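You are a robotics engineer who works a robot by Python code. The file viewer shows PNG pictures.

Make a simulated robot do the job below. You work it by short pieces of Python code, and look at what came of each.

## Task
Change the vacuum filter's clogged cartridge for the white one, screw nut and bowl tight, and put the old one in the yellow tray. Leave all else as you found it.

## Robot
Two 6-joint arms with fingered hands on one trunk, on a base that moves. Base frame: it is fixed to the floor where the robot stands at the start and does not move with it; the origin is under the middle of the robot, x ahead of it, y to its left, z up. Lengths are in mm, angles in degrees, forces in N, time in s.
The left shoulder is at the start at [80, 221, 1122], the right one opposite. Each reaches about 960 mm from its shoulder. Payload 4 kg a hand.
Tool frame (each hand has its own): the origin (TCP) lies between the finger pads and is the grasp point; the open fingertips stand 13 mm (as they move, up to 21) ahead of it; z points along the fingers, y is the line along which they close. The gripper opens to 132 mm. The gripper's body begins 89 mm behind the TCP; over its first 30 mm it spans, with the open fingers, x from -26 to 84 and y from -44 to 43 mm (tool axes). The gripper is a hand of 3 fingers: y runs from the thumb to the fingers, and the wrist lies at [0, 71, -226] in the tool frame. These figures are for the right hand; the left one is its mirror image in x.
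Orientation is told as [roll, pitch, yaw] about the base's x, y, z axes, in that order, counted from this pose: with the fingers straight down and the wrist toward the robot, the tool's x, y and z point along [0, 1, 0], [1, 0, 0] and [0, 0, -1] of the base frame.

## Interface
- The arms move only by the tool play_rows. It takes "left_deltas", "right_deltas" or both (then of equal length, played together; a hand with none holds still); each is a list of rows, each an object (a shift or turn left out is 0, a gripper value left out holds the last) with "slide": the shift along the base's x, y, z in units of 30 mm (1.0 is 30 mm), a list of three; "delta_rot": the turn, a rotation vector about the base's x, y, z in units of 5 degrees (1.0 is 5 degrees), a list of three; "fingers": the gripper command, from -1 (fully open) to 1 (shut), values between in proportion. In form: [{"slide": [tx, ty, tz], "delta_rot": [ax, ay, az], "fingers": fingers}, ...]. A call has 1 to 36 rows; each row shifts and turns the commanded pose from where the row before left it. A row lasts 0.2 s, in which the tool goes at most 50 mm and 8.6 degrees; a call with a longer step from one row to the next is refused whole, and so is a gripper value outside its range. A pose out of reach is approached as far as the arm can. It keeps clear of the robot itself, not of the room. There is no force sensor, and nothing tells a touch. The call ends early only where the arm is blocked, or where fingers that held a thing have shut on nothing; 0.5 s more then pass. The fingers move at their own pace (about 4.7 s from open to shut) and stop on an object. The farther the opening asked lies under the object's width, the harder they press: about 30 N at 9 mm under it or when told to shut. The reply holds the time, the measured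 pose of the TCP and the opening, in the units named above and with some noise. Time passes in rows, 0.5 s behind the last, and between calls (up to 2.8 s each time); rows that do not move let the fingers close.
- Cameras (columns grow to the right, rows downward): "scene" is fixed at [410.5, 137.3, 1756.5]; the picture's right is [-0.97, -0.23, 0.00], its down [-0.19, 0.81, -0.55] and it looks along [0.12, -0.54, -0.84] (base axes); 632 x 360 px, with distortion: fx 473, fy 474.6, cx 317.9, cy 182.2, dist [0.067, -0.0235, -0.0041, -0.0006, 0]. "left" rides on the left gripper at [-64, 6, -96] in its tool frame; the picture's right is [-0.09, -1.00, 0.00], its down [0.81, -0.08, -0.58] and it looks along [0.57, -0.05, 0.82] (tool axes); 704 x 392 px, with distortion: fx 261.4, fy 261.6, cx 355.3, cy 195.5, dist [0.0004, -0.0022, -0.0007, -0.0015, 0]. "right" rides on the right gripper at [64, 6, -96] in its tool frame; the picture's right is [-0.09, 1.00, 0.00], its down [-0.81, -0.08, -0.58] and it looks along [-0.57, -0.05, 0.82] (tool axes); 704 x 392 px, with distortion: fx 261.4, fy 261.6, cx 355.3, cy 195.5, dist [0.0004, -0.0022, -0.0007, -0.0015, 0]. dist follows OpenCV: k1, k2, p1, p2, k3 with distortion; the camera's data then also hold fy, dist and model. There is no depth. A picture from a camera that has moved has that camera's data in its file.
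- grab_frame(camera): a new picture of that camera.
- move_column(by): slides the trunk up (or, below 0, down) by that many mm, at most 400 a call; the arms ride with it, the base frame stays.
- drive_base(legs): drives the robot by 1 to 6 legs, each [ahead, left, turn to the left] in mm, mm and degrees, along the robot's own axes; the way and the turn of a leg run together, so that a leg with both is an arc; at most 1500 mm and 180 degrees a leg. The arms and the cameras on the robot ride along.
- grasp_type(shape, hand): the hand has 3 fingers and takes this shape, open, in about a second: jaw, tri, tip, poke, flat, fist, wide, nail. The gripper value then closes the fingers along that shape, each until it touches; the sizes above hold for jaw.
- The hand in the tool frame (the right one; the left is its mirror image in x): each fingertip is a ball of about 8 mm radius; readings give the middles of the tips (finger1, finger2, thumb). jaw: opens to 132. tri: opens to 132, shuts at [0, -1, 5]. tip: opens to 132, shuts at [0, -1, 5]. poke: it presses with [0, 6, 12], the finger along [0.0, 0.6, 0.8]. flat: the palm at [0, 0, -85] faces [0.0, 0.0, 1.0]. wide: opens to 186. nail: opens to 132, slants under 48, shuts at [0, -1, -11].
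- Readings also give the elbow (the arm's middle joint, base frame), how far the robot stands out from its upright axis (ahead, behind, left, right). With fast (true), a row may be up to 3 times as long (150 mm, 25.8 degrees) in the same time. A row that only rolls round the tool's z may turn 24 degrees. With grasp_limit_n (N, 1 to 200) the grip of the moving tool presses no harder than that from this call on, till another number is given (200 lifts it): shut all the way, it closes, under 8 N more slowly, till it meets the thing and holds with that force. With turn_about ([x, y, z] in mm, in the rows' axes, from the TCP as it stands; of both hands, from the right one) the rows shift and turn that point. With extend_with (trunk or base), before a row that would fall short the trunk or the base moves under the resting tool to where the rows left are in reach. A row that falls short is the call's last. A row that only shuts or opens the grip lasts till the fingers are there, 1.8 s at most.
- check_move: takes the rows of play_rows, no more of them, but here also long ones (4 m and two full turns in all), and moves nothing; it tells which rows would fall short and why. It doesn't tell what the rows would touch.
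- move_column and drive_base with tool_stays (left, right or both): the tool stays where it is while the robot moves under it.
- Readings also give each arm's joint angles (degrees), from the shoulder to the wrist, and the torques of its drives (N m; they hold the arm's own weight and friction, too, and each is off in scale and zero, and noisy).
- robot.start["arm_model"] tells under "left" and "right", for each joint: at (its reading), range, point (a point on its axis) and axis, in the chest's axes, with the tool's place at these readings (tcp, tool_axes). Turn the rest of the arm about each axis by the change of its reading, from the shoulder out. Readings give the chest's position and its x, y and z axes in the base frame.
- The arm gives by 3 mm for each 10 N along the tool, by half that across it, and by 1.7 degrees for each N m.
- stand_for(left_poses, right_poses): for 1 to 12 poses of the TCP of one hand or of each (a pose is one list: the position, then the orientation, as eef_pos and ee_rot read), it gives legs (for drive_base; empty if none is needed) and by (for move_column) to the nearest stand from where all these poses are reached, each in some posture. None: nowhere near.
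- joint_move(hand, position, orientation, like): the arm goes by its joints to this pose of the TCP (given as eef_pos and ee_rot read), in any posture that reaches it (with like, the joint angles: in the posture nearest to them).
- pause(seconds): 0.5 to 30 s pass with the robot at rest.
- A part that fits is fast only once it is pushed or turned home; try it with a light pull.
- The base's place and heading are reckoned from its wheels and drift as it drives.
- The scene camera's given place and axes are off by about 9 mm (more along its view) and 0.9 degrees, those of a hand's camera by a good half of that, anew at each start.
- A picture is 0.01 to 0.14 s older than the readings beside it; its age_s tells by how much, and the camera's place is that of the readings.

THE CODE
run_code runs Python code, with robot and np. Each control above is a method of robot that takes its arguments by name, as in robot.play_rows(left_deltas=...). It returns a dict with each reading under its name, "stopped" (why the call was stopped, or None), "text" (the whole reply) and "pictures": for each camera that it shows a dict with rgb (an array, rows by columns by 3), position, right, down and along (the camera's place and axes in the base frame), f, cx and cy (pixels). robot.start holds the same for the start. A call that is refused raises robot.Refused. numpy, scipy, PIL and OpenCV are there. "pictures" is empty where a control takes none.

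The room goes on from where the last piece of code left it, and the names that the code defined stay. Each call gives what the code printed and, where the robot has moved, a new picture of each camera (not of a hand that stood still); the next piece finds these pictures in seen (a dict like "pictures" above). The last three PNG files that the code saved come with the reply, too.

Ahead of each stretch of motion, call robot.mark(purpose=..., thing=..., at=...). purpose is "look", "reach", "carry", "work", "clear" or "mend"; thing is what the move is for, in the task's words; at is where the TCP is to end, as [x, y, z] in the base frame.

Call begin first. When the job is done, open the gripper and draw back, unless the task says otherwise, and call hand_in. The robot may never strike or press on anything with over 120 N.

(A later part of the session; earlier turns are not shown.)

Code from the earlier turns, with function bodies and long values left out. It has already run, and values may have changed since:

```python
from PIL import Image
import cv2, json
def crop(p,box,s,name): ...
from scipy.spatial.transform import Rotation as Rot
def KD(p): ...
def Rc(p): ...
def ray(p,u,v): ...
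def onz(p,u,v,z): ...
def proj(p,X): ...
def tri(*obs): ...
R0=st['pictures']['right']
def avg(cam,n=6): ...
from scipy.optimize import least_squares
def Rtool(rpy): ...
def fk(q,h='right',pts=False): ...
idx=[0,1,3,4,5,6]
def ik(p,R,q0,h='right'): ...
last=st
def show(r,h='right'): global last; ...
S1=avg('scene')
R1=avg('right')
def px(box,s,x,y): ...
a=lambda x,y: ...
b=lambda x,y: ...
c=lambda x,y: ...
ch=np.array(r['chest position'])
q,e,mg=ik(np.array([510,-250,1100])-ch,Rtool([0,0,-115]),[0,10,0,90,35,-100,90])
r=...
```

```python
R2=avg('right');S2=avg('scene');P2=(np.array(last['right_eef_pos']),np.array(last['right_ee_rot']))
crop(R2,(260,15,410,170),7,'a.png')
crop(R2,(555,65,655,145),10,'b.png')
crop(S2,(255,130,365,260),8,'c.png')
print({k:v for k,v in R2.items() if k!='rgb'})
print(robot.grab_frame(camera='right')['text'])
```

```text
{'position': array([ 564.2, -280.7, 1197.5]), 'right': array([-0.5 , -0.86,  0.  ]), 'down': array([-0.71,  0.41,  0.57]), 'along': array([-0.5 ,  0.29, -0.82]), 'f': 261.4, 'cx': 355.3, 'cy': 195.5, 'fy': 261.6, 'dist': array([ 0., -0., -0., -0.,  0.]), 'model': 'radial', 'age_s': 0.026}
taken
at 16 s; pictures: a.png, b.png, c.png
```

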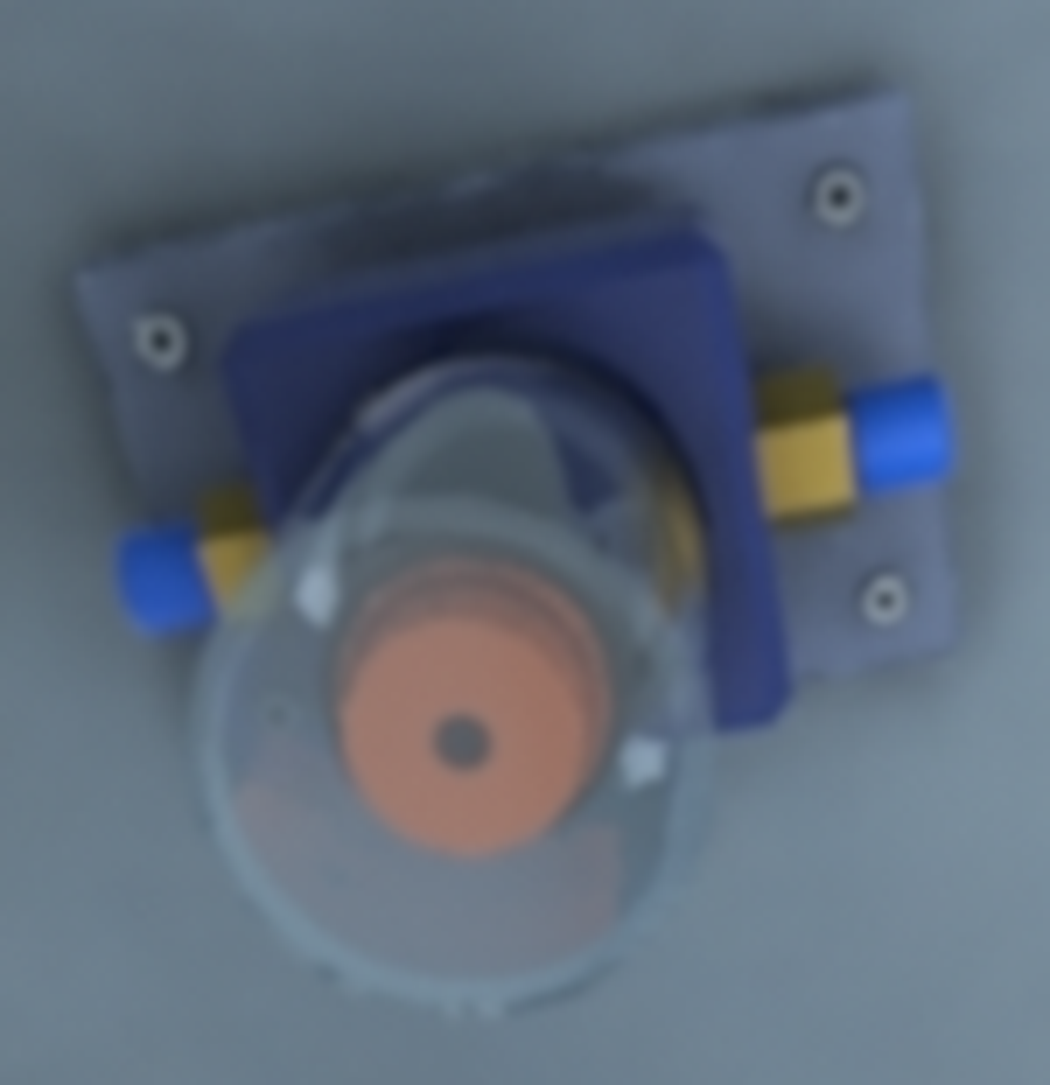

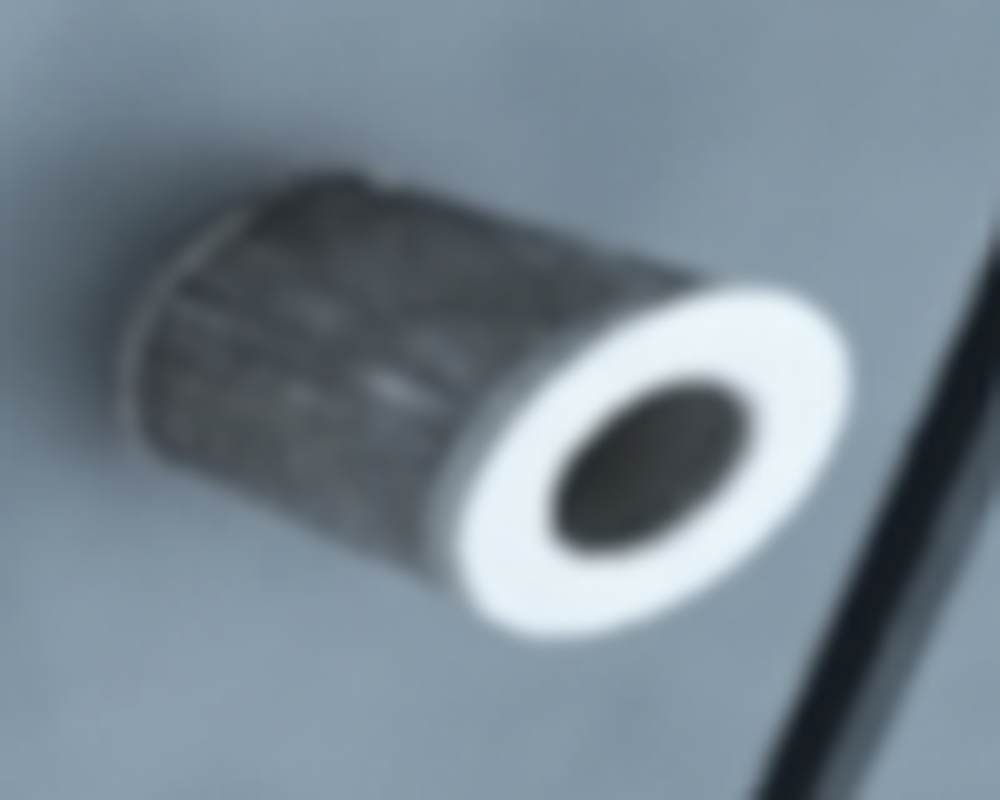

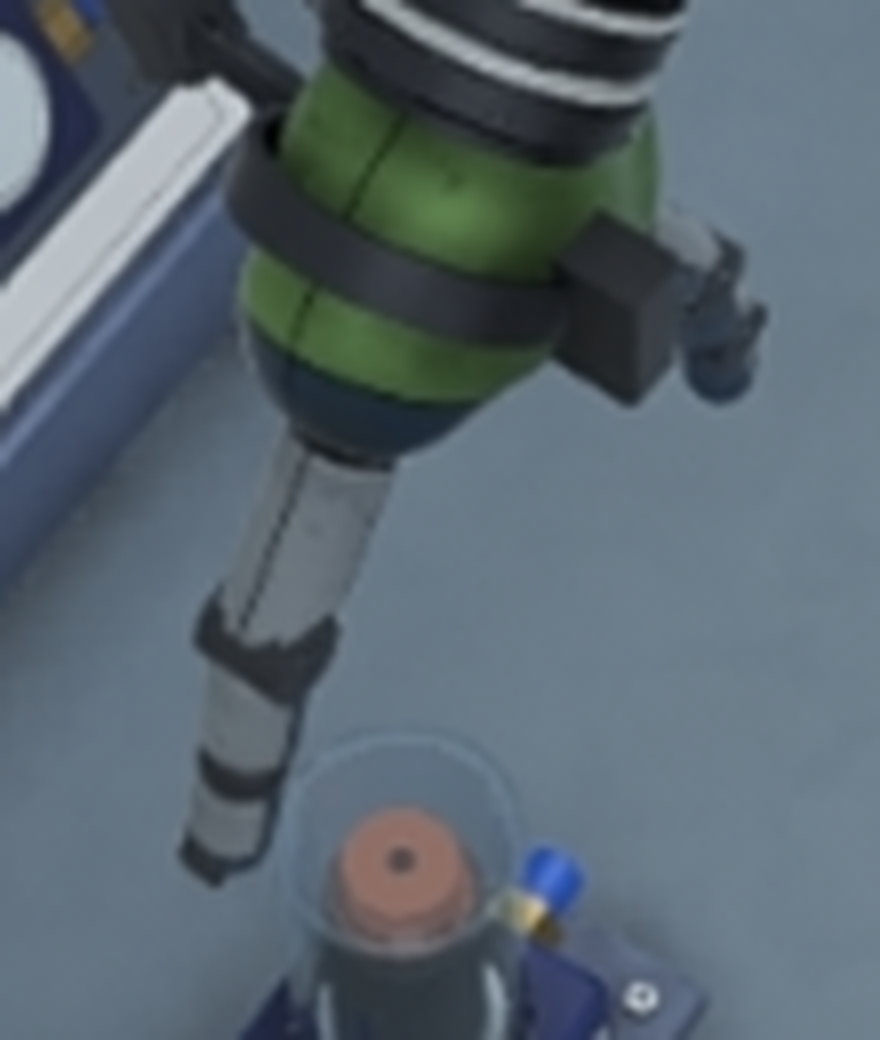

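```python
for i in range(5):
    p=robot.grab_frame(camera='right')['pictures']['right'];print(p['position'],np.array(p['along'])*100)
d=lambda x,y:(R2,)+px((260,15),7,x,y); e_=lambda x,y:(R2,)+px((555,65),10,x,y)
OBS={'nut':[a(451,274),b(692,455),d(463,742)],
 'BL':[a(180,737),b(718,145),d(161,341),(R0,)+px((480,0),6,708,72)],'FL':[a(449,900),b(450,52),d(277,715)],'FR':[a(752,445),b(217,640),d(885,600)],'BR':[b(472,712),d(840,196)],
 'white':[c(386,238),(R0,)+px((330,150),5,447,375),e_(653,465)],
 'seam':[(S1,474,176),(R0,345.3,226.5),(R2,627,163)],
 }
def isS(p): return p['f']>400
CAL=np.zeros(12)
def cor(p,cal=None):
    cal=CAL if cal is None else cal
    k=cal[6:] if isS(p) else cal[:6]
    q=dict(p);R=Rc(p);q['position']=np.array(p['position'])+R.T@k[:3]
    R=Rot.from_rotvec(np.radians(k[3:])).as_matrix()@R
    q['right'],q['down'],q['along']=R;return q
def bundle(fixed={}):
    global CAL,PT
    names=list(OBS);x0=np.r_[CAL,np.concatenate([tri(*OBS[n])[0] for n in names])]
    def f(x):
        res=[x[:3]/3.5,x[3:6]/.4,x[6:9]/8,x[9:12]/.7]
        for i,n in enumerate(names):
            X=x[12+3*i:15+3*i]
            for p,u,v in OBS[n]:
                q=cor(p,x[:12]);dist=np.linalg.norm(X-q['position'])
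                sg=np.hypot(.35 if n!='seam' else 1.5,p['f']*np.hypot(.4/dist,.0015)*(0 if isS(p) else 1))
                res.append((proj(q,X)[0]-[u,v])/sg)
            if n in fixed: res.append((X[:2]-fixed[n])/.4)
        return np.concatenate(res)
    s=least_squares(f,x0);CAL=s.x[:12];C=np.sqrt(np.diag(np.linalg.inv(s.jac.T@s.jac)))
    print('cal',CAL,'\nsd',C[:12],'rms',np.sqrt(np.mean(s.fun**2)))
    PT={n:s.x[12+3*i:15+3*i] for i,n in enumerate(names)}
    for i,n in enumerate(names): print(n,PT[n],C[12+3*i:15+3*i])
bundle()
```

```text
[ 564.2 -280.7 1197.5] [-49.74  28.76 -81.84]
[ 564.2 -280.7 1197.5] [-49.74  28.76 -81.84]
[ 564.2 -280.7 1197.5] [-49.74  28.76 -81.84]
[ 564.2 -280.7 1197.5] [-49.74  28.76 -81.84]
[ 564.2 -280.7 1197.5] [-49.74  28.76 -81.84]
cal [ 2.24 -1.44 -2.2  -0.17  0.17  0.41  1.89 -0.08  6.13 -0.03 -0.02 -0.36] 
sd [1.81 2.31 2.78 0.12 0.23 0.28 5.1  6.   5.37 0.34 0.3  0.34] rms 0.4067690799109563
nut [ 518.63 -230.11 1002.28] [1.17 1.28 4.02]
BL [ 566.49 -187.02  865.01] [1.48 1.4  4.34]
FL [ 507.39 -166.21  866.45] [1.33 1.36 4.63]
FR [ 469.83 -271.75  866.08] [0.92 0.96 4.63]
BR [ 529.18 -292.48  865.37] [1.14 1.18 6.25]
white [ 344.86 -490.27  911.1 ] [1.29 1.4  4.08]
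seam [ 199.11 -545.92  844.97] [3.43 3.9  6.11]
at 16 s; pictures: none, as the robot has not moved
```

```python
CMD={'p':np.array([510,-250,1100.]),'yaw':-115.}
def gw(w): return float(np.clip(1-w/66,-1,1))
def ease(n):
    if n<3: return np.ones(n)/n
    w=np.ones(n);w[0]=w[-1]=.5;return w/w.sum()
def seg(c,p=None,yaw=None,w=None,v=35,wv=8,n=None,smooth=True):
    p=c['p'] if p is None else np.array(p,float); yaw=c['yaw'] if yaw is None else yaw
    dp=p-c['p'];dy=yaw-c['yaw']
    if n is None:
        n=int(np.ceil(max(np.linalg.norm(dp)/v,abs(dy)/wv,1e-6)))
        if smooth and n>=2:n+=1
    ks=ease(n) if smooth else np.ones(n)/n
    rows=[{'slide':[float(x) for x in dp*k/30],'delta_rot':[0,0,float(dy*k/5)]} for k in ks]
    if w is not None: rows[0]['fingers']=gw(w)
    c['p']=p;c['yaw']=yaw;return rows
LOG=[]
def play(rows,quiet=False,**kw):
    global last
    r=robot.play_rows(right_deltas=rows,**kw);last=r;LOG.append((dict(CMD),{k:v for k,v in r.items() if k!='pictures'}))
    if not quiet or r['stopped']: show(r);print('   cmd',CMD)
    if r['stopped']: print(r['text'][:600])
    return r
robot.mark(purpose='reach',thing='bowl',at=[519,-230,990])
r=play(seg(CMD,[518.6,-230.1,1045],-167,w=85))
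R3=avg('right');crop(R3,(270,50,440,220),6,'a.png')
```

```text
t 17.8 stop None [518.2, -229.2, 1044.4] [-0.3, 0.2, -166.9] w 84.8
   tips [[11.6, 50.0, 4.6], [-12.1, 49.9, 5.2], [0.3, -51.0, 3.6]] q [4.0, -1.0, 0.0, 108.8, 11.9, -69.2, 162.6] 
   tq [0.85, 8.19, 0.1, 8.21, 0.35, 0.55, 0.05] chest [1.7, 0.5, 1577.6]
   cmd {'p': array([ 518.6, -230.1, 1045. ]), 'yaw': -167}
at 18 s; pictures: scene, right, a.png
```

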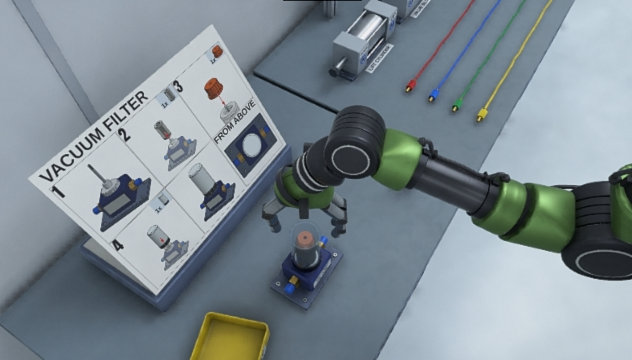

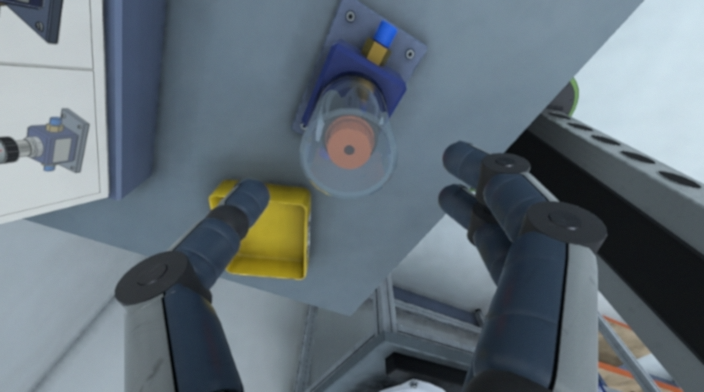

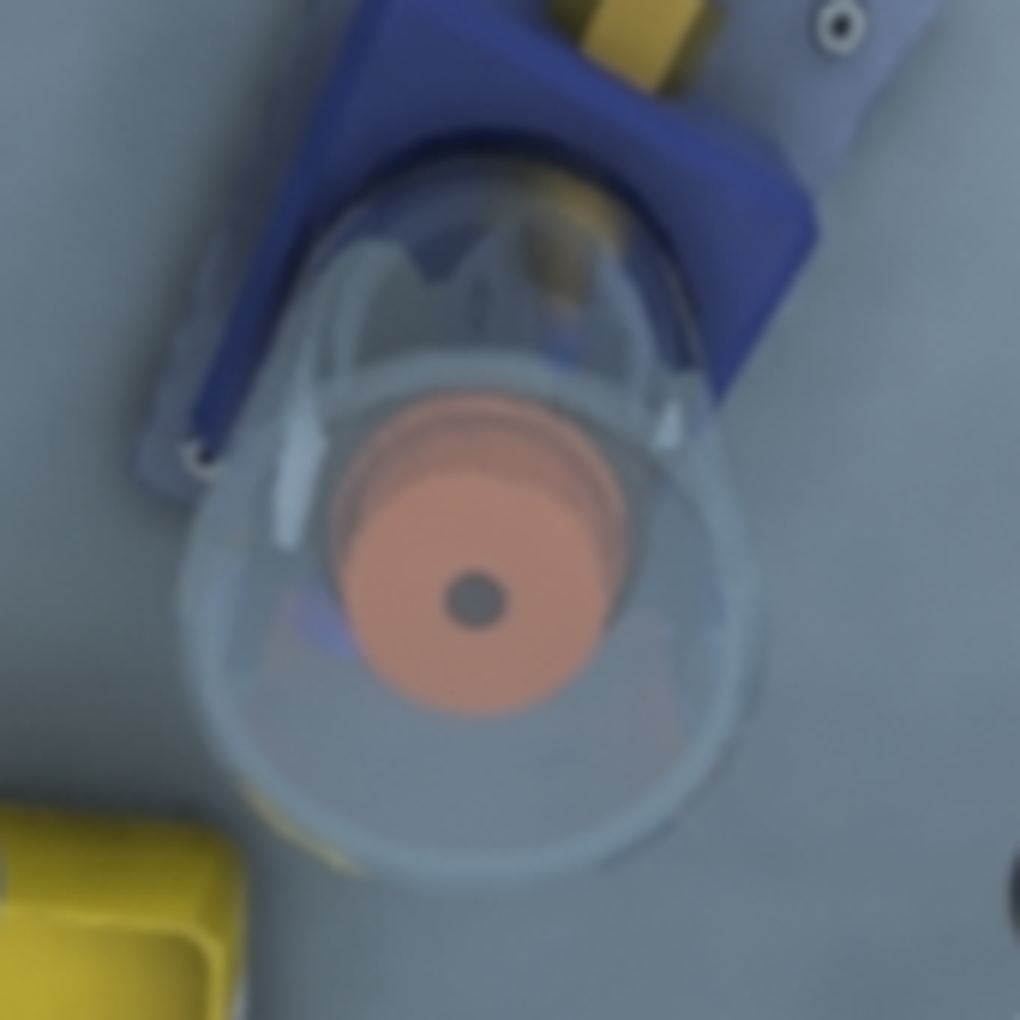

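```python
def blob(p,u,v,rad=3,dark=True):
    g=np.asarray(p['rgb']).astype(float).mean(2)
    for _ in range(4):
        yy,xx=np.mgrid[:g.shape[0],:g.shape[1]];m=(xx-u)**2+(yy-v)**2<=rad**2
        val=g[m];w=(val.max()-val) if dark else (val-val.min());w=np.clip(w-.4*w.max(),0,None)
        u=(xx[m]*w).sum()/w.sum();v=(yy[m]*w).sum()/w.sum()
    return (p,u,v)
f_=lambda x,y:(R3,)+px((270,50),6,x,y)
OBS['nut'].append(f_(476,600));OBS['FR'].append(f_(841,25));o=blob(R3,350.5,16,2.5);print(o[1:]);OBS['BR'].append(o)
bundle()
def circ(c,r,n=90):
    t=np.linspace(0,2*np.pi,n);return np.c_[c[0]+r*np.cos(t),c[1]+r*np.sin(t),np.full(n,c[2])]
def over(p,curves,box,s,name):
    im=Image.fromarray(np.asarray(p['rgb']).astype(np.uint8)).crop(box);im=np.array(im.resize((im.width*s,im.height*s),Image.LANCZOS))
    cols=[(255,0,0),(0,255,0),(255,255,0),(0,255,255),(255,0,255),(255,255,255)]
    for i,X in enumerate(curves):
        uv=(proj(cor(p),X)+.5-box[:2])*s
        for u,v in uv: cv2.circle(im,(int(u),int(v)),1,cols[i%6],-1)
    Image.fromarray(im).save(name)
A=PT['nut'][:2]
def fitc(pts,xy,z0,r0):
    def f(x): return [np.linalg.norm(onz(cor(p),u,v,x[0])[:2]-xy)-x[1] for p,u,v in pts]
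    s=least_squares(f,[z0,r0]);return s.x,s.fun
print('bowl top',fitc([f_(178,600),f_(762,600),f_(470,350),f_(470,887),d(195,740),d(715,740),d(460,492),d(460,1012)],A,1010,27))
print('nut top',fitc([f_(345,590),f_(608,595),f_(476,470),f_(476,718),d(343,735),d(585,735),d(463,617),d(465,857)],A,1000,14))
print('nut flange',fitc([f_(333,525),f_(628,540),f_(480,393),d(612,690),d(470,557)],A,985,17))
print('bowl bot',fitc([a(460,628),a(312,490),a(612,490),a(350,575),a(570,580)],A,910,28))
tips=np.array(last['right_fingertips'])@Rtool(last['right_ee_rot']).T+last['right_eef_pos'];print(proj(cor(R3),tips),proj(R3,tips))
```

```text
(np.float64(349.97311827956986), np.float64(16.082712985938787))
cal [ 3.52 -4.82 -4.35 -0.08  0.61 -0.33 -2.45  1.04  1.12 -0.18 -0.26 -1.  ] 
sd [0.84 2.07 2.72 0.11 0.13 0.19 4.71 5.71 4.39 0.33 0.29 0.27] rms 0.6259395525195086
nut [ 521.29 -231.93  999.16] [0.64 0.66 3.73]
BL [ 570.25 -188.91  861.99] [0.87 0.83 3.94]
FL [ 510.82 -167.3   862.88] [0.85 0.85 4.23]
FR [ 471.93 -272.86  863.32] [0.56 0.51 4.3 ]
BR [ 531.23 -294.67  862.97] [0.6  0.61 5.73]
white [ 342.77 -491.35  909.31] [1.17 1.13 3.8 ]
seam [ 195.43 -544.96  843.3 ] [3.3  3.67 5.92]
bowl top (array([1009.3 ,   27.66]), array([ 0.04, -0.66,  0.11, -0.11, -0.41,  0.06,  0.35,  0.63]))
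nut top (array([999.16,  13.31]), array([-0.15, -0.4 ,  0.22, -0.12,  0.03,  0.08, -0.04,  0.38]))
nut flange (array([984.2 ,  15.81]), array([ 0.11, -0.2 ,  0.06,  0.15, -0.12]))
bowl bot (array([910.33,  28.96]), array([ 0.59,  0.52, -0.33, -0.37, -0.4 ]))
[[462.84 162.25]
 [455.87 204.51]
 [247.39 202.32]] [[472.23 149.93]
 [463.41 194.88]
 [247.68 191.2 ]]
at 18 s; pictures: none, as the robot has not moved
```

```python
robot.mark(purpose='reach',thing='bowl',at=[521,-231.5,992])
r=play(seg(CMD,[521.3,-231.5,992],w=72,v=18)+[{'fingers':gw(42)},{}])
def center(r):
    t=np.array(r['right_fingertips'])[:,:2]
    A_=2*(t[1:]-t[0]);b_=(t[1:]**2).sum(1)-(t[0]**2).sum();c=np.linalg.solve(A_,b_)
    W=np.array(r['right_eef_pos'])+Rtool(r['right_ee_rot'])@np.r_[c,5]
    print('   centre tool',c,'R',round(np.linalg.norm(t[0]-c)-8,1),'world',W);return c,W
center(r)
R4=avg('right');crop(R4,(220,30,490,270),4,'a.png')
```

```text
t 20.5 stop None [522.6, -232.0, 990.5] [-0.3, -0.4, -166.9] w 49.8
   tips [[12.3, 31.3, 5.0], [-11.4, 32.6, 4.9], [-0.1, -33.7, 3.0]] q [4.2, -1.2, 0.0, 100.2, 12.8, -61.3, 160.3] 
   tq [1.14, 7.53, -0.1, 8.67, -0.11, -0.13, -0.06] chest [3.8, -0.0, 1576.9]
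   cmd {'p': array([ 521.3, -231.5,  992. ]), 'yaw': -167}
   centre tool [-1.29  0.21] R 25.9 world [ 522.06 -230.77  985.51]
at 21 s; pictures: scene, right, a.png
```

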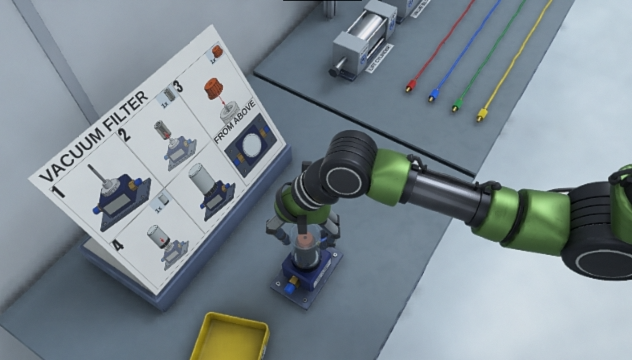

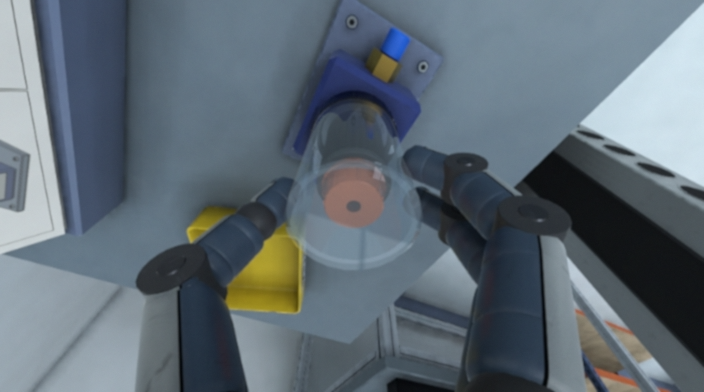

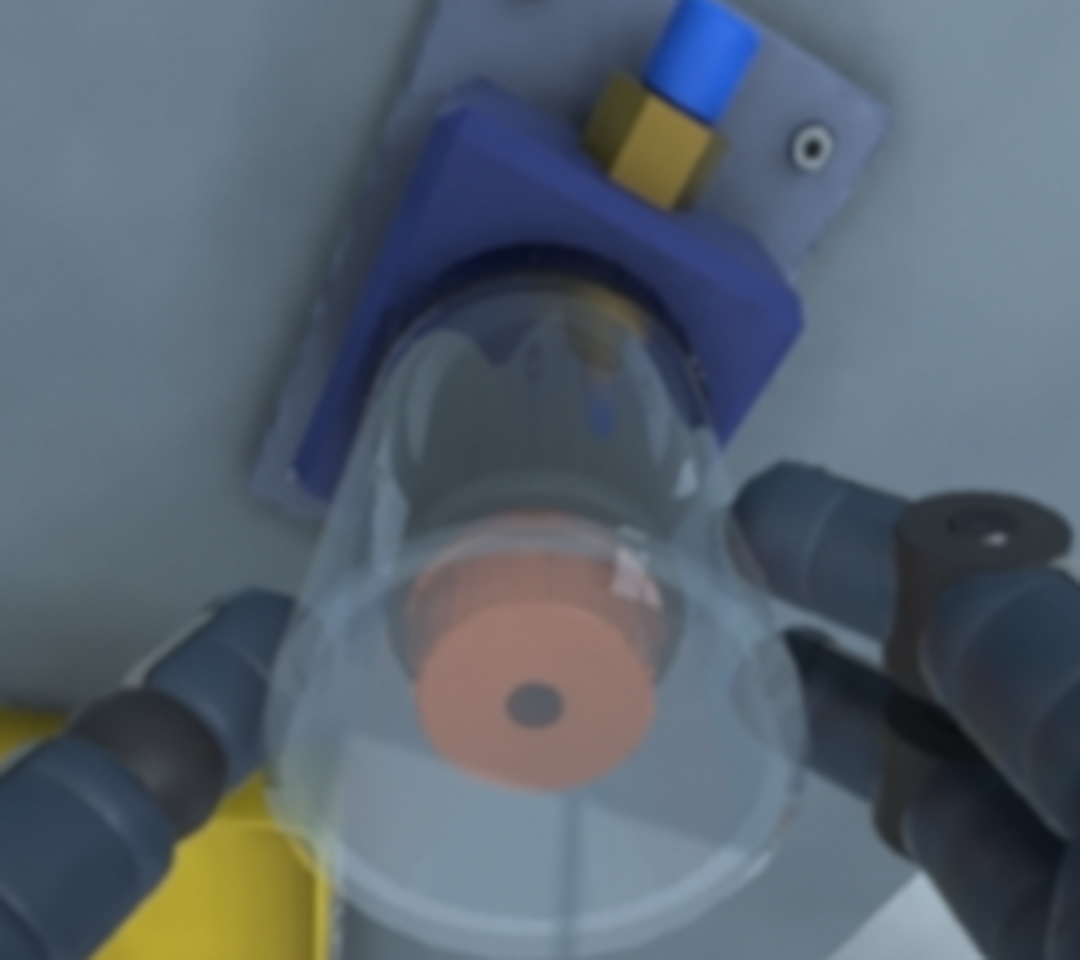

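```python
ch=np.array([2,0,1577.5])
q=[0,10,0,90,35,-100,90]
for yaw in (-60,-65,-70,-75,-80):
    q,e,mg=ik(np.array([521,-231,995])-ch,Rtool([0,0,yaw]),q);print(yaw,q.round(0),round(mg,1))
def addobs(p,names,rad={'nut':9}):
    for n in names:
        u,v=proj(cor(p),PT[n])[0];dist=np.linalg.norm(PT[n]-p['position'])
        o=blob(p,u,v,(5 if n=='nut' else 2.6)*261/dist)
        print(n,np.array([u,v]),np.array(o[1:]));OBS[n].append(o)
OBS['nut'].append(blob(R4,353.3,205.8,11));OBS['FR'].append(blob(R4,422.6,66.5,3));OBS['BR'].append(blob(R4,351.3,21.5,3))
print([OBS[n][-1][1:] for n in ('nut','FR','BR')])
robot.mark(purpose='work',thing='bowl',at=[521.3,-231.2,993])
r=play(seg(CMD,[521.3,-231.2,993.5],-72,wv=8.4));center(r)
R5=avg('right');crop(R5,(220,30,490,270),4,'a.png')
```

```text
-60 [   9.   16.    0.   80.   35. -118.   62.] -3.0
-65 [   9.   15.    0.   81.   36. -116.   66.] -0.6
-70 [   9.   14.    0.   82.   38. -113.   70.] 1.9
-75 [  10.   13.    0.   83.   39. -111.   75.] 4.5
-80 [  10.   12.    0.   84.   39. -108.   79.] 7.2
[(np.float64(353.39301390466255), np.float64(205.92056232542436)), (np.float64(422.6990138067061), np.float64(66.74930966469427)), (np.float64(351.3829827197596), np.float64(21.771036814425244))]
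t 23.7 stop None [522.3, -230.8, 991.0] [0.1, 0.1, -72.0] w 49.8
   tips [[12.3, 31.3, 5.0], [-11.4, 32.6, 4.9], [-0.1, -33.7, 3.0]] q [9.5, 13.3, 0.0, 82.6, 38.1, -111.7, 71.9] 
   tq [1.46, 11.15, 0.4, 7.09, 0.19, -1.78, 0.57] chest [3.3, 0.2, 1577.9]
   cmd {'p': array([ 521.3, -231.2,  993.5]), 'yaw': -72}
   centre tool [-1.29  0.21] R 25.9 world [ 521.14 -231.39  986.  ]
at 24 s; pictures: scene, right, a.png
```

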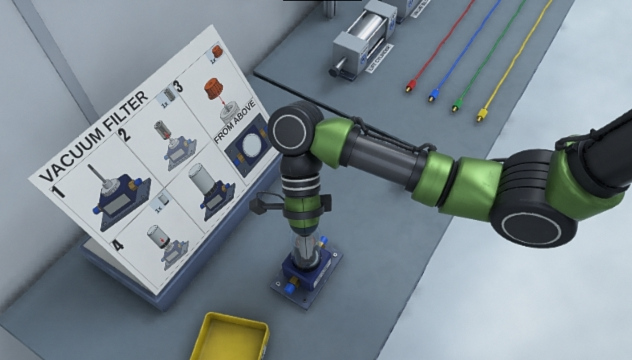

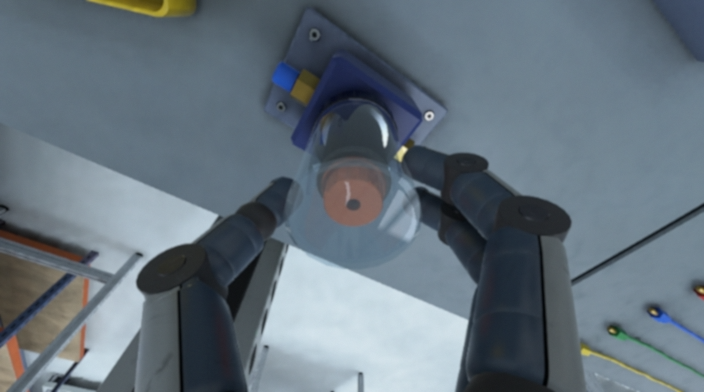

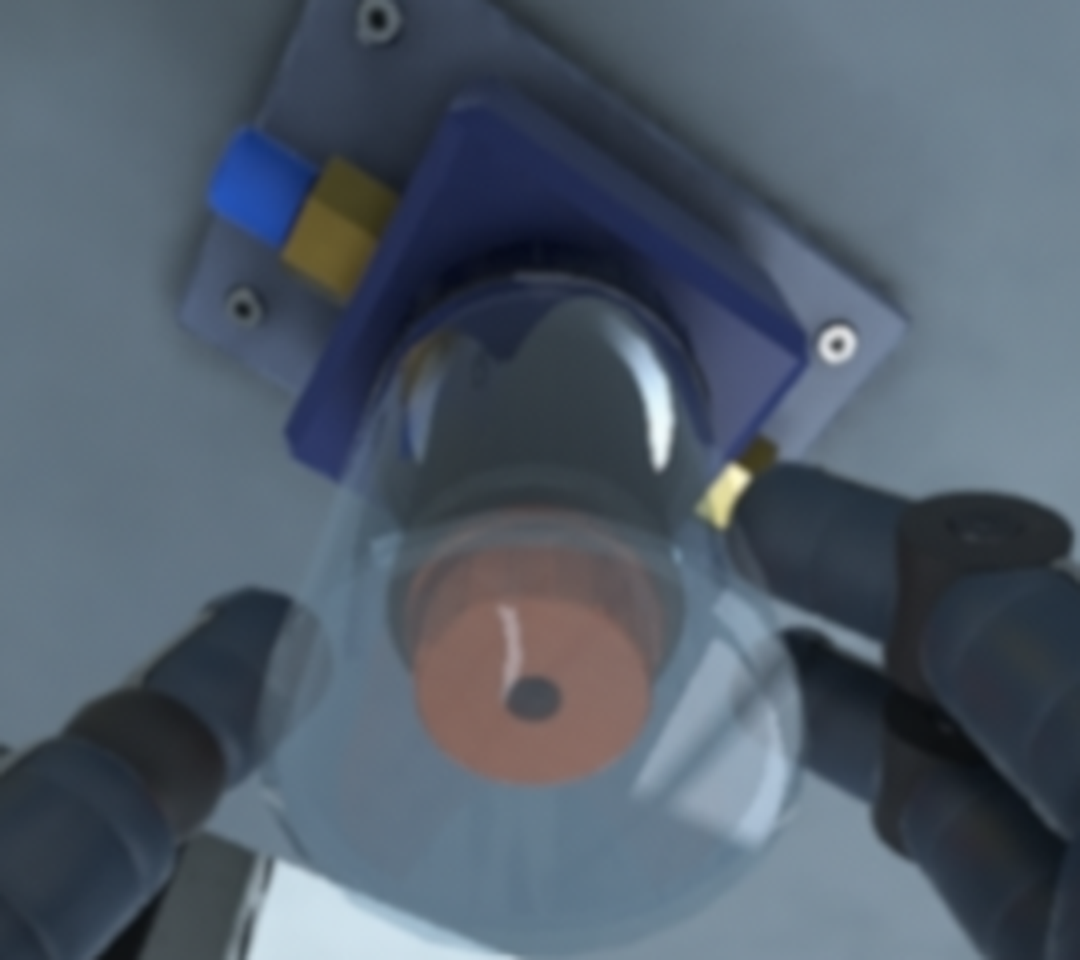

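```python
OBS['nut'].append((R5,)+px((220,30),4,533.5,698.5))
for n,uv in (('BL',(378,19)),('FL',(243,307)),('BR',(837,344))): OBS[n].append(blob(R5,*px((220,30),4,*uv),2.6))
def bundle2():
    global CAL,PT
    names=list(OBS);views=[]
    for n in names:
        for p,u,v in OBS[n]:
            if not isS(p) and not any(p is w for w in views): views.append(p)
    nv=len(views);N=12+3*len(names)
    x0=np.r_[CAL,np.concatenate([PT.get(n,tri(*OBS[n])[0]) for n in names]),np.zeros(6*nv)]
    def f(x):
        res=[x[:3]/3.5,x[3:6]/.4,x[6:9]/8,x[9:12]/.7];V={}
        for j,p in enumerate(views):
            k=x[N+6*j:N+6*j+6];res+=[k[:3]/.6,k[3:]/.2];q=cor(p,x[:12]);Q=Rot.from_rotvec(np.radians(k[3:])).as_matrix()
            q['position']=q['position']+k[:3]+(Q-np.eye(3))@[0,0,96];q['right'],q['down'],q['along']=Rc(q)@Q.T;V[id(p)]=q
        for i,n in enumerate(names):
            X=x[12+3*i:15+3*i]
            for p,u,v in OBS[n]:
                q=cor(p,x[:12]) if isS(p) else V[id(p)]
                res.append((proj(q,X)[0]-[u,v])/(.3 if n!='seam' else 1.5))
        return np.concatenate(res)
    s=least_squares(f,x0);CAL=s.x[:12];C=np.sqrt(np.diag(np.linalg.inv(s.jac.T@s.jac)))
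    print('cal',CAL,'\nsd',C[:12],'rms',np.sqrt(np.mean(s.fun**2)))
    PT={n:s.x[12+3*i:15+3*i] for i,n in enumerate(names)}
    for i,n in enumerate(names): print(n,PT[n],C[12+3*i:15+3*i])
    print(s.x[N:].reshape(-1,6))
bundle2();print('bolt mean',np.mean([PT[n] for n in('BL','FL','FR','BR')],0))
def wrench(r,base=None):
    q=r['right_joint angles'];p,R,P=fk(q,pts=True);J=[]
    for i in idx:
        q2=np.array(q,float);q2[i]+=.01;p2,R2_=fk(q2)
        J.append(np.r_[(p2-p)/1000,Rot.from_matrix(R2_@R.T).as_rotvec()]/np.radians(.01))
    return np.array(J)
print(wrench(last))
```

```text
cal [ 1.39 -4.45 -4.57 -0.    0.22  0.12 -2.31  8.72  0.17 -0.54 -0.16 -0.63] 
sd [0.72 2.06 2.73 0.18 0.18 0.21 4.13 4.65 4.05 0.28 0.26 0.27] rms 0.52530965743472
nut [ 521.54 -230.09  996.48] [0.5  0.52 3.42]
BL [ 570.2  -187.34  860.47] [0.71 0.73 3.86]
FL [ 510.69 -165.94  861.49] [0.72 0.68 3.77]
FR [ 472.14 -272.31  861.27] [0.58 0.56 3.81]
BR [ 531.95 -293.84  861.1 ] [0.62 0.62 3.75]
white [ 344.52 -492.7   907.93] [1.2  1.63 3.79]
seam [ 197.06 -547.85  841.91] [3.3  4.21 6.05]
[[-0.05  0.07  0.1  -0.02 -0.02  0.05]
 [ 0.52 -0.42 -0.91  0.04 -0.05 -0.1 ]
 [-0.83 -0.08  0.11 -0.05  0.14  0.05]
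 [ 0.54  0.31  0.11  0.03 -0.04 -0.02]
 [-0.19  0.23  0.6   0.12 -0.08  0.02]
 [-0.   -0.15  0.02 -0.15  0.05 -0.01]]
bolt mean [ 521.24 -229.86  861.08]
[[-0.01 -0.44  0.    0.   -0.   -1.  ]
 [ 0.58 -0.1   0.44 -0.16 -0.99 -0.  ]
 [ 0.22 -0.04  0.31 -0.16 -0.99 -0.  ]
 [ 0.03  0.22  0.06  0.98 -0.16  0.1 ]
 [ 0.22 -0.   -0.02 -0.07 -0.79 -0.61]
 [-0.09 -0.03 -0.   -0.19  0.61 -0.77]]
at 24 s; pictures: none, as the robot has not moved
```

```python
AX=np.array([521.8,-230.6])
def stud(p,u=353,v=204,rad=10):
    im=np.asarray(p['rgb']).astype(float);q=dict(p);q['rgb']=np.repeat((im[...,0]-im[...,2])[...,None],3,2)
    return np.array(blob(q,u,v,rad)[1:])
print(stud(R4),stud(R5))
def stroke(y0,y1,z0,z1,wo,wc,**kw):
    rows=[{'fingers':gw(wo)}]+seg(CMD,[*AX,z0],y0,wv=8.4 if abs(CMD['p'][2]-z0)>1e-6 or np.abs(CMD['p'][:2]-AX).max()>1e-6 else 20)
    return rows
def back(y0,z0,wo,wc,xy=None):
    xy=AX if xy is None else xy
    return [{'fingers':gw(wo)}]+seg(CMD,None,y0-np.sign(y0-CMD['yaw'])*7,wv=20)+seg(CMD,[*xy,z0],y0,n=1)+[{'fingers':gw(wc)}]
robot.mark(purpose='work',thing='bowl',at=[*AX,996])
r=play(back(-167,993,66,42));center(r);Ra=avg('right',3)
r=play(seg(CMD,[*AX,996],-70,wv=8.4));center(r);Rb=avg('right',3)
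print(stud(Ra),stud(Rb));crop(Ra,(220,30,490,290),3,'a.png');crop(Rb,(220,30,490,290),3,'b.png')
```

```text
[353.46 205.89] [352.56 203.8 ]
t 27.5 stop None [521.6, -231.5, 993.6] [-0.2, -0.1, -167.0] w 49.9
   tips [[12.3, 31.3, 5.0], [-11.4, 32.6, 4.9], [-0.1, -33.7, 3.0]] q [4.1, -1.4, 0.0, 100.5, 12.8, -61.0, 160.5] 
   tq [-0.12, 8.58, 0.4, 7.43, -0.01, -0.07, 0.04] chest [3.2, 0.4, 1577.4]
   cmd {'p': array([ 521.8, -230.6,  993. ]), 'yaw': -167}
   centre tool [-1.29  0.21] R 25.9 world [ 521.09 -230.27  988.6 ]
t 30.5 stop None [521.2, -230.0, 993.7] [0.1, -0.2, -70.0] w 50.2
   tips [[12.3, 31.3, 5.0], [-11.6, 31.1, 5.2], [-0.1, -33.7, 3.0]] q [9.2, 13.6, 0.0, 82.5, 37.4, -112.8, 70.5] 
   tq [0.35, 12.91, 0.09, 7.45, 0.25, -1.15, 0.34] chest [3.2, -0.8, 1576.7]
   cmd {'p': array([ 521.8, -230.6,  996. ]), 'yaw': -70}
   centre tool [ 0.61 -0.15] R 25.6 world [ 521.74 -229.66  988.7 ]
[352.9  202.69] [353.13 201.15]
at 30 s; pictures: scene, a.png, b.png
```

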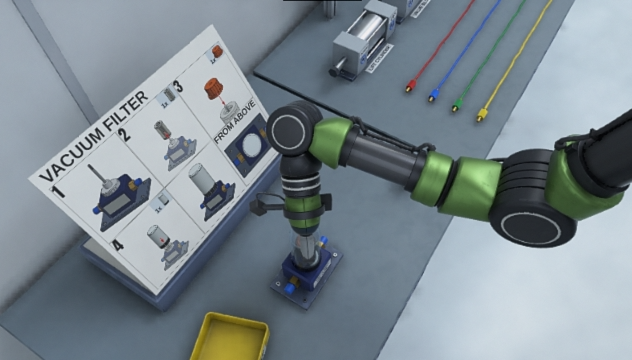

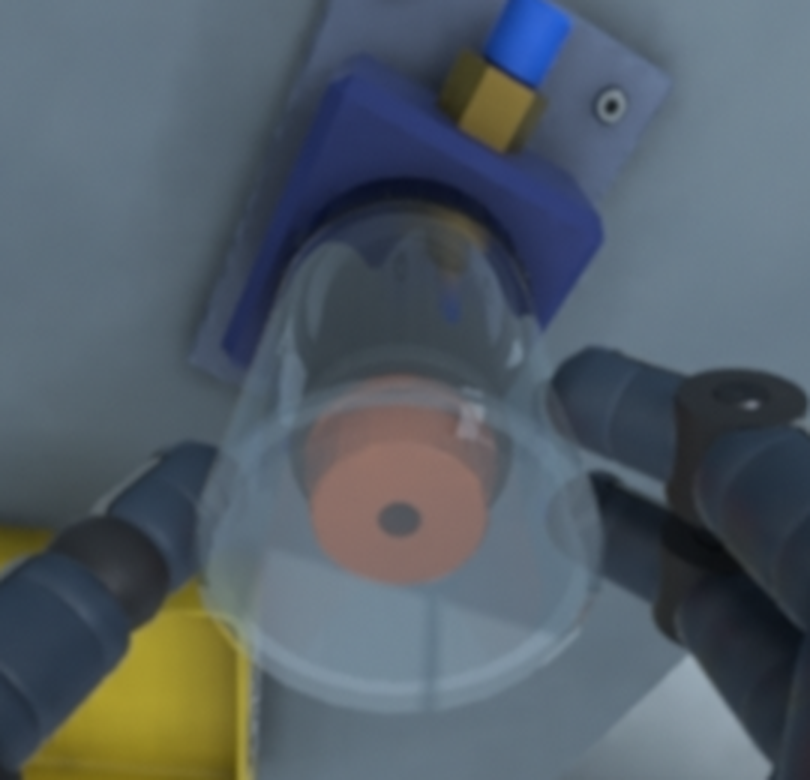

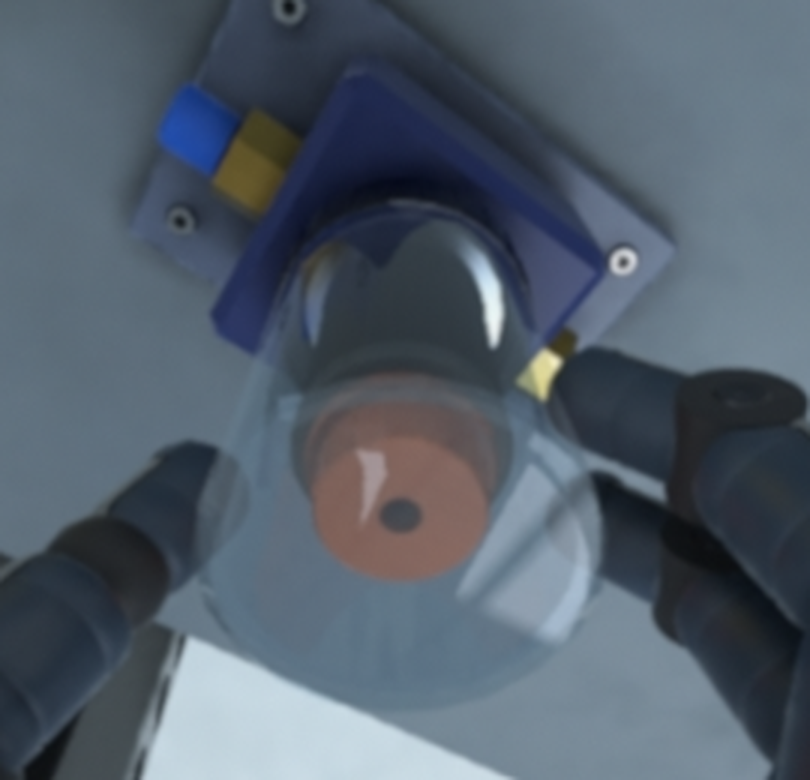

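```python
BS=[(R4,R5),(Ra,Rb)]
def bowl_stroke(z0):
    robot.mark(purpose='work',thing='bowl',at=[*AX,z0+3])
    r=play(back(-167,z0,66,42),quiet=True);Ra=avg('right',3);print(r['right_eef_pos'],r['right_gripper_width'],r['right_joint torques'])
    if r['stopped']: return None
    r=play(seg(CMD,[*AX,z0+3],-70,wv=8.4),quiet=True);Rb=avg('right',3);print(r['right_eef_pos'],r['right_ee_rot'],r['right_gripper_width'],r['right_joint torques'])
    BS.append((Ra,Rb));s0,s1=stud(Ra,353,200),stud(Rb,353,200);print('stud',s0,s1,s0[1]-s1[1]);return None if r['stopped'] else s0[1]-s1[1]
bowl_stroke(994)
def strip(ps,box,s,name):
    ims=[Image.fromarray(p['rgb']).crop(box) for p in ps];ims=[np.array(i.resize((i.width*s,i.height*s),Image.LANCZOS)) for i in ims]
    Image.fromarray(np.hstack(ims)).save(name)
strip([x[0] for x in BS],(325,80,385,280),5,'a.png')
```

```text
[521.5, -230.2, 993.2] 50.1 [-0.19, 9.02, 0.06, 7.69, 0.01, 0.23, 0.01]
[521.1, -230.0, 994.1] [-0.2, -0.3, -70.0] 49.7 [0.4, 16.63, 0.02, 9.56, 0.47, -0.48, 0.01]
stud [353.67 201.77] [353.18 200.42] 1.3527923793822652
at 38 s; pictures: scene, a.png
```

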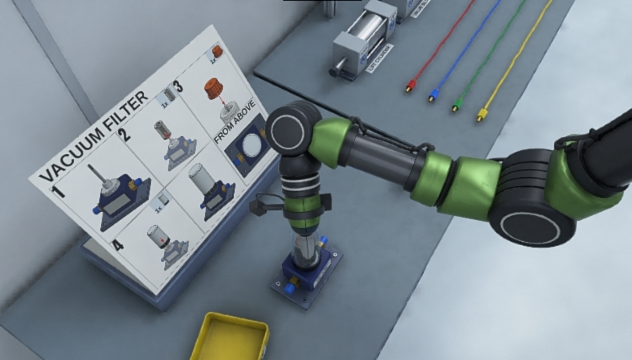

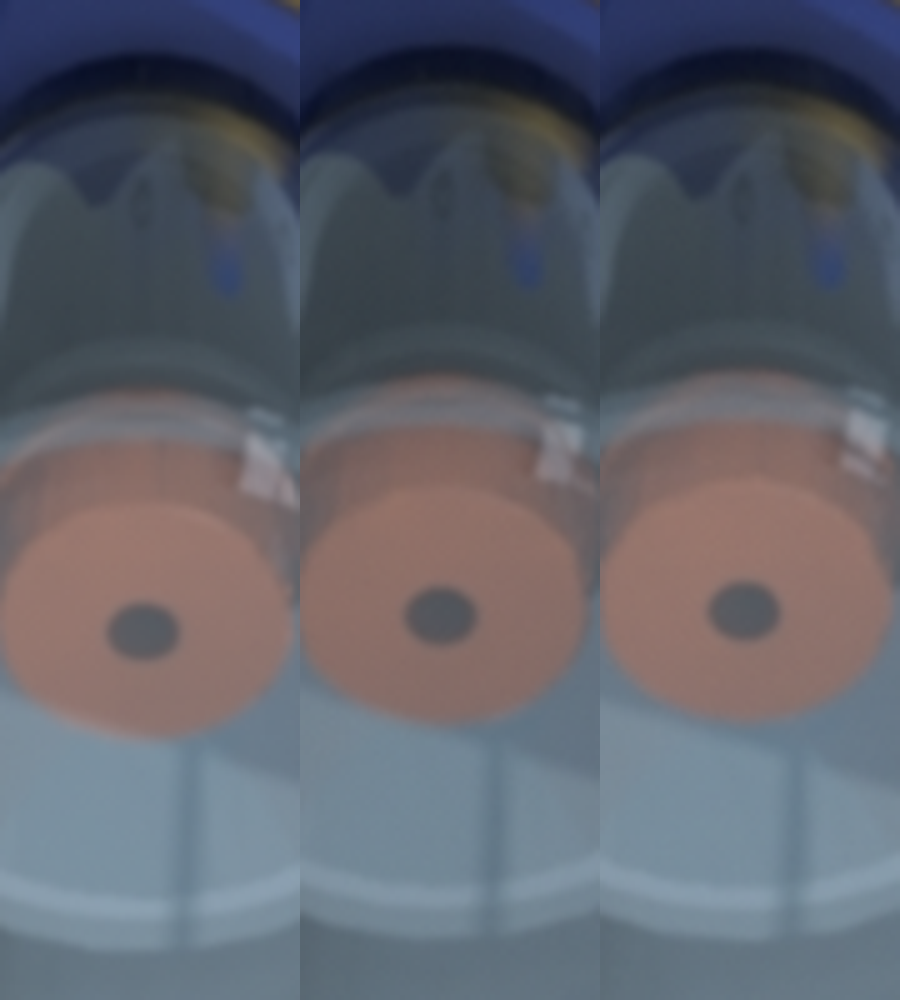

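```python
for z0 in (995,995.8):
    s=bowl_stroke(z0)
    if s is None or s>2.6: break
strip([x[0] for x in BS],(325,80,385,280),4,'a.png')
```

```text
[522.8, -230.7, 992.9] 50.1 [-0.38, 8.25, 0.04, 7.79, 0.17, -0.03, 0.05]
[523.5, -229.6, 993.4] [0.0, -0.1, -70.2] 50.4 [0.81, 13.72, 0.38, 8.09, 0.1, -1.18, 0.43]
stud [354.25 202.92] [353.73 201.34] 1.581848949885142
[522.9, -229.9, 993.8] 50.4 [0.18, 8.78, 0.18, 8.16, -0.03, 0.2, 0.02]
[521.2, -229.6, 993.6] [0.3, -0.3, -70.5] 50.0 [0.86, 13.71, 0.2, 8.13, 0.2, -1.18, 0.31]
stud [353.44 202.12] [352.83 200.29] 1.8286190604711692
at 52 s; pictures: scene, a.png
```

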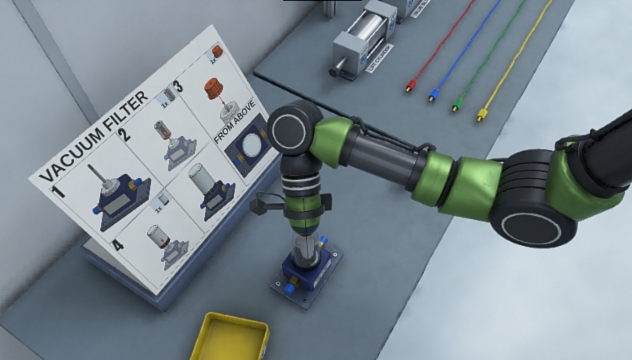

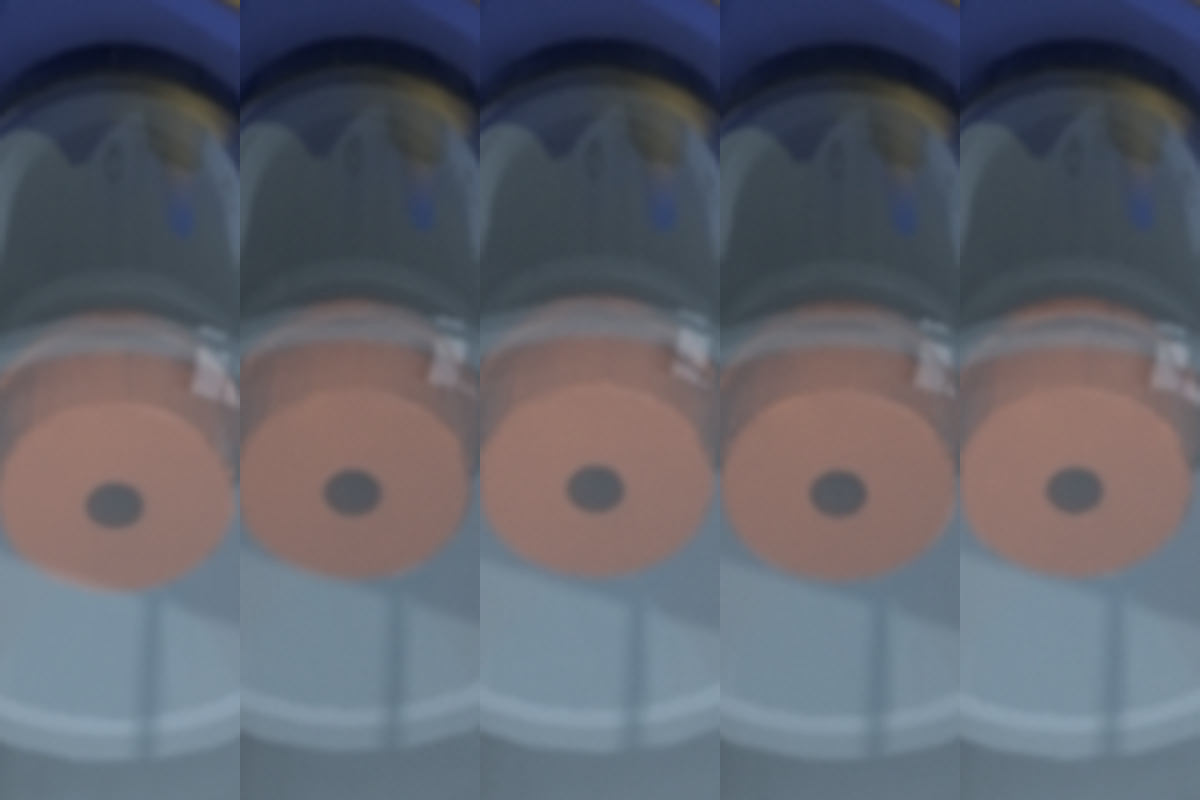

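```python
from scipy.ndimage import gaussian_filter1d, map_coordinates
def faredge(p,v0=258,v1=280):
    g=p['rgb'].astype(float).mean(2)[:,346:356].mean(1);d=gaussian_filter1d(g,1,order=1)
    seg_=d[v0:v1];pk=[i for i in range(1,len(seg_)-1) if seg_[i]<seg_[i-1] and seg_[i]<=seg_[i+1] and seg_[i]<-.8]
    return [round(v0+i+.5*(seg_[i-1]-seg_[i+1])/(seg_[i-1]-2*seg_[i]+seg_[i+1]),2) for i in pk]
for A_,B_ in BS:
    s=stud(A_,353,202)[1];fe=faredge(A_);print(round(s,2),fe,[round((x-s+(205.9-s)*.27)/1.75,2) for x in fe])
for c,r in LOG: print(c['p'],c['yaw'],np.array(r['right_eef_pos'])-c['p'],r['chest position'],r['time_s'])
print(last['text'])
```

```text
205.89 [np.float64(263.24), np.float64(269.57)] [np.float64(32.78), np.float64(36.39)]
202.69 [np.float64(261.03), np.float64(267.07)] [np.float64(33.84), np.float64(37.29)]
201.77 [np.float64(261.27), np.float64(267.29)] [np.float64(34.64), np.float64(38.08)]
202.92 [np.float64(262.85), np.float64(269.23)] [np.float64(34.71), np.float64(38.35)]
202.12 [np.float64(262.65), np.float64(269.05)] [np.float64(35.17), np.float64(38.83)]
[ 518.6 -230.1 1045. ] -167 [-0.4  0.9 -0.6] [1.7, 0.5, 1577.6] 17.8
[ 521.3 -231.5  992. ] -167 [ 1.3 -0.5 -1.5] [3.8, -0.0, 1576.9] 20.5
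[ 521.3 -231.2  993.5] -72 [ 1.   0.4 -2.5] [3.3, 0.2, 1577.9] 23.7
[ 521.8 -230.6  993. ] -167 [-0.2 -0.9  0.6] [3.2, 0.4, 1577.4] 27.5
[ 521.8 -230.6  996. ] -70 [-0.6  0.6 -2.3] [3.2, -0.8, 1576.7] 30.5
[ 521.8 -230.6  994. ] -167 [-0.3  0.4 -0.8] [2.2, 0.5, 1577.4] 34.7
[ 521.8 -230.6  997. ] -70 [-0.7  0.6 -2.9] [2.1, 0.9, 1576.7] 37.8
[ 521.8 -230.6  995. ] -167 [ 1.  -0.1 -2.1] [1.6, 0.8, 1576.8] 41.6
[ 521.8 -230.6  998. ] -70 [ 1.7  1.  -4.6] [3.1, 0.7, 1577.4] 44.7
[ 521.8 -230.6  995.8] -167 [ 1.1  0.7 -2. ] [1.5, 0.7, 1577.3] 48.7
[ 521.8 -230.6  998.8] -70 [-0.6  1.  -5.2] [3.9, 0.3, 1577.4] 51.7
time_s: 51.7
left_eef_pos: [352.7, 221.2, 1103.4]
left_ee_rot: [0.0, -57.1, 0.1]
left_gripper_width: 131.9
left_shape: jaw
left_fingertips: [[-12.0, 74.2, 4.9], [11.8, 73.9, 4.9], [0.0, -75.1, 3.8]]
left_joint angles: [-0.2, -42.3, 0.0, 140.5, -0.1, -80.9, 0.2]
left_joint torques: [-0.51, -5.14, -0.03, 8.18, 0.08, 0.62, -0.17]
left_elbow: [-145.1, 219.8, 1273.9]
right_eef_pos: [521.2, -229.6, 993.6]
right_ee_rot: [0.3, -0.3, -70.5]
right_gripper_width: 50.0
right_shape: jaw
right_fingertips: [[11.7, 31.3, 5.9], [-12.0, 31.2, 5.1], [0.1, -34.5, 3.2]]
right_joint angles: [9.3, 13.4, 0.0, 82.9, 37.5, -112.7, 70.9]
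right_joint torques: [0.86, 13.71, 0.2, 8.13, 0.2, -1.18, 0.31]
right_elbow: [201.5, -239.8, 1222.6]
right joints allow a turn about the tool's z of: [100.0, 0.0]
trunk travel left (down, up): [-830.0, 10.0]
robot x, y, heading: [-0.7, -0.4, -0.2]
stands out: [611.0, 290.0, 293.0, 354.0]
chest position: [3.9, 0.3, 1577.4]
chest axes: [[1.0, 0.0, -0.0022], [0.0, 1.0, -0.0001], [0.0022, 0.0001, 1.0]]
at 52 s; pictures: none, as the robot has not moved
```

```python
robot.mark(purpose='work',thing='bowl',at=[*AX,1000])
AX=np.array([522.3,-230.6])
r=play(seg(CMD,[*AX,CMD['p'][2]+4],n=1));Rb=avg('right',3);print(stud(Rb,353,198),faredge(Rb),faredge(BS[-1][1]))
strip([BS[-1][1],Rb],(270,70,440,280),3,'a.png')
```

```text
t 52.2 stop None [521.3, -229.5, 994.0] [-0.1, -0.2, -70.4] w 50.0
   tips [[11.7, 31.3, 5.9], [-12.0, 31.2, 5.1], [0.1, -34.5, 3.2]] q [9.2, 13.5, 0.0, 82.8, 37.5, -112.9, 71.1] 
   tq [0.31, 15.97, 0.07, 10.4, 0.71, -1.11, 0.31] chest [4.1, 0.0, 1577.3]
   cmd {'p': array([ 522.3, -230.6, 1002.8]), 'yaw': -70}
[352.99 199.97] [] []
at 52 s; pictures: scene, a.png
```

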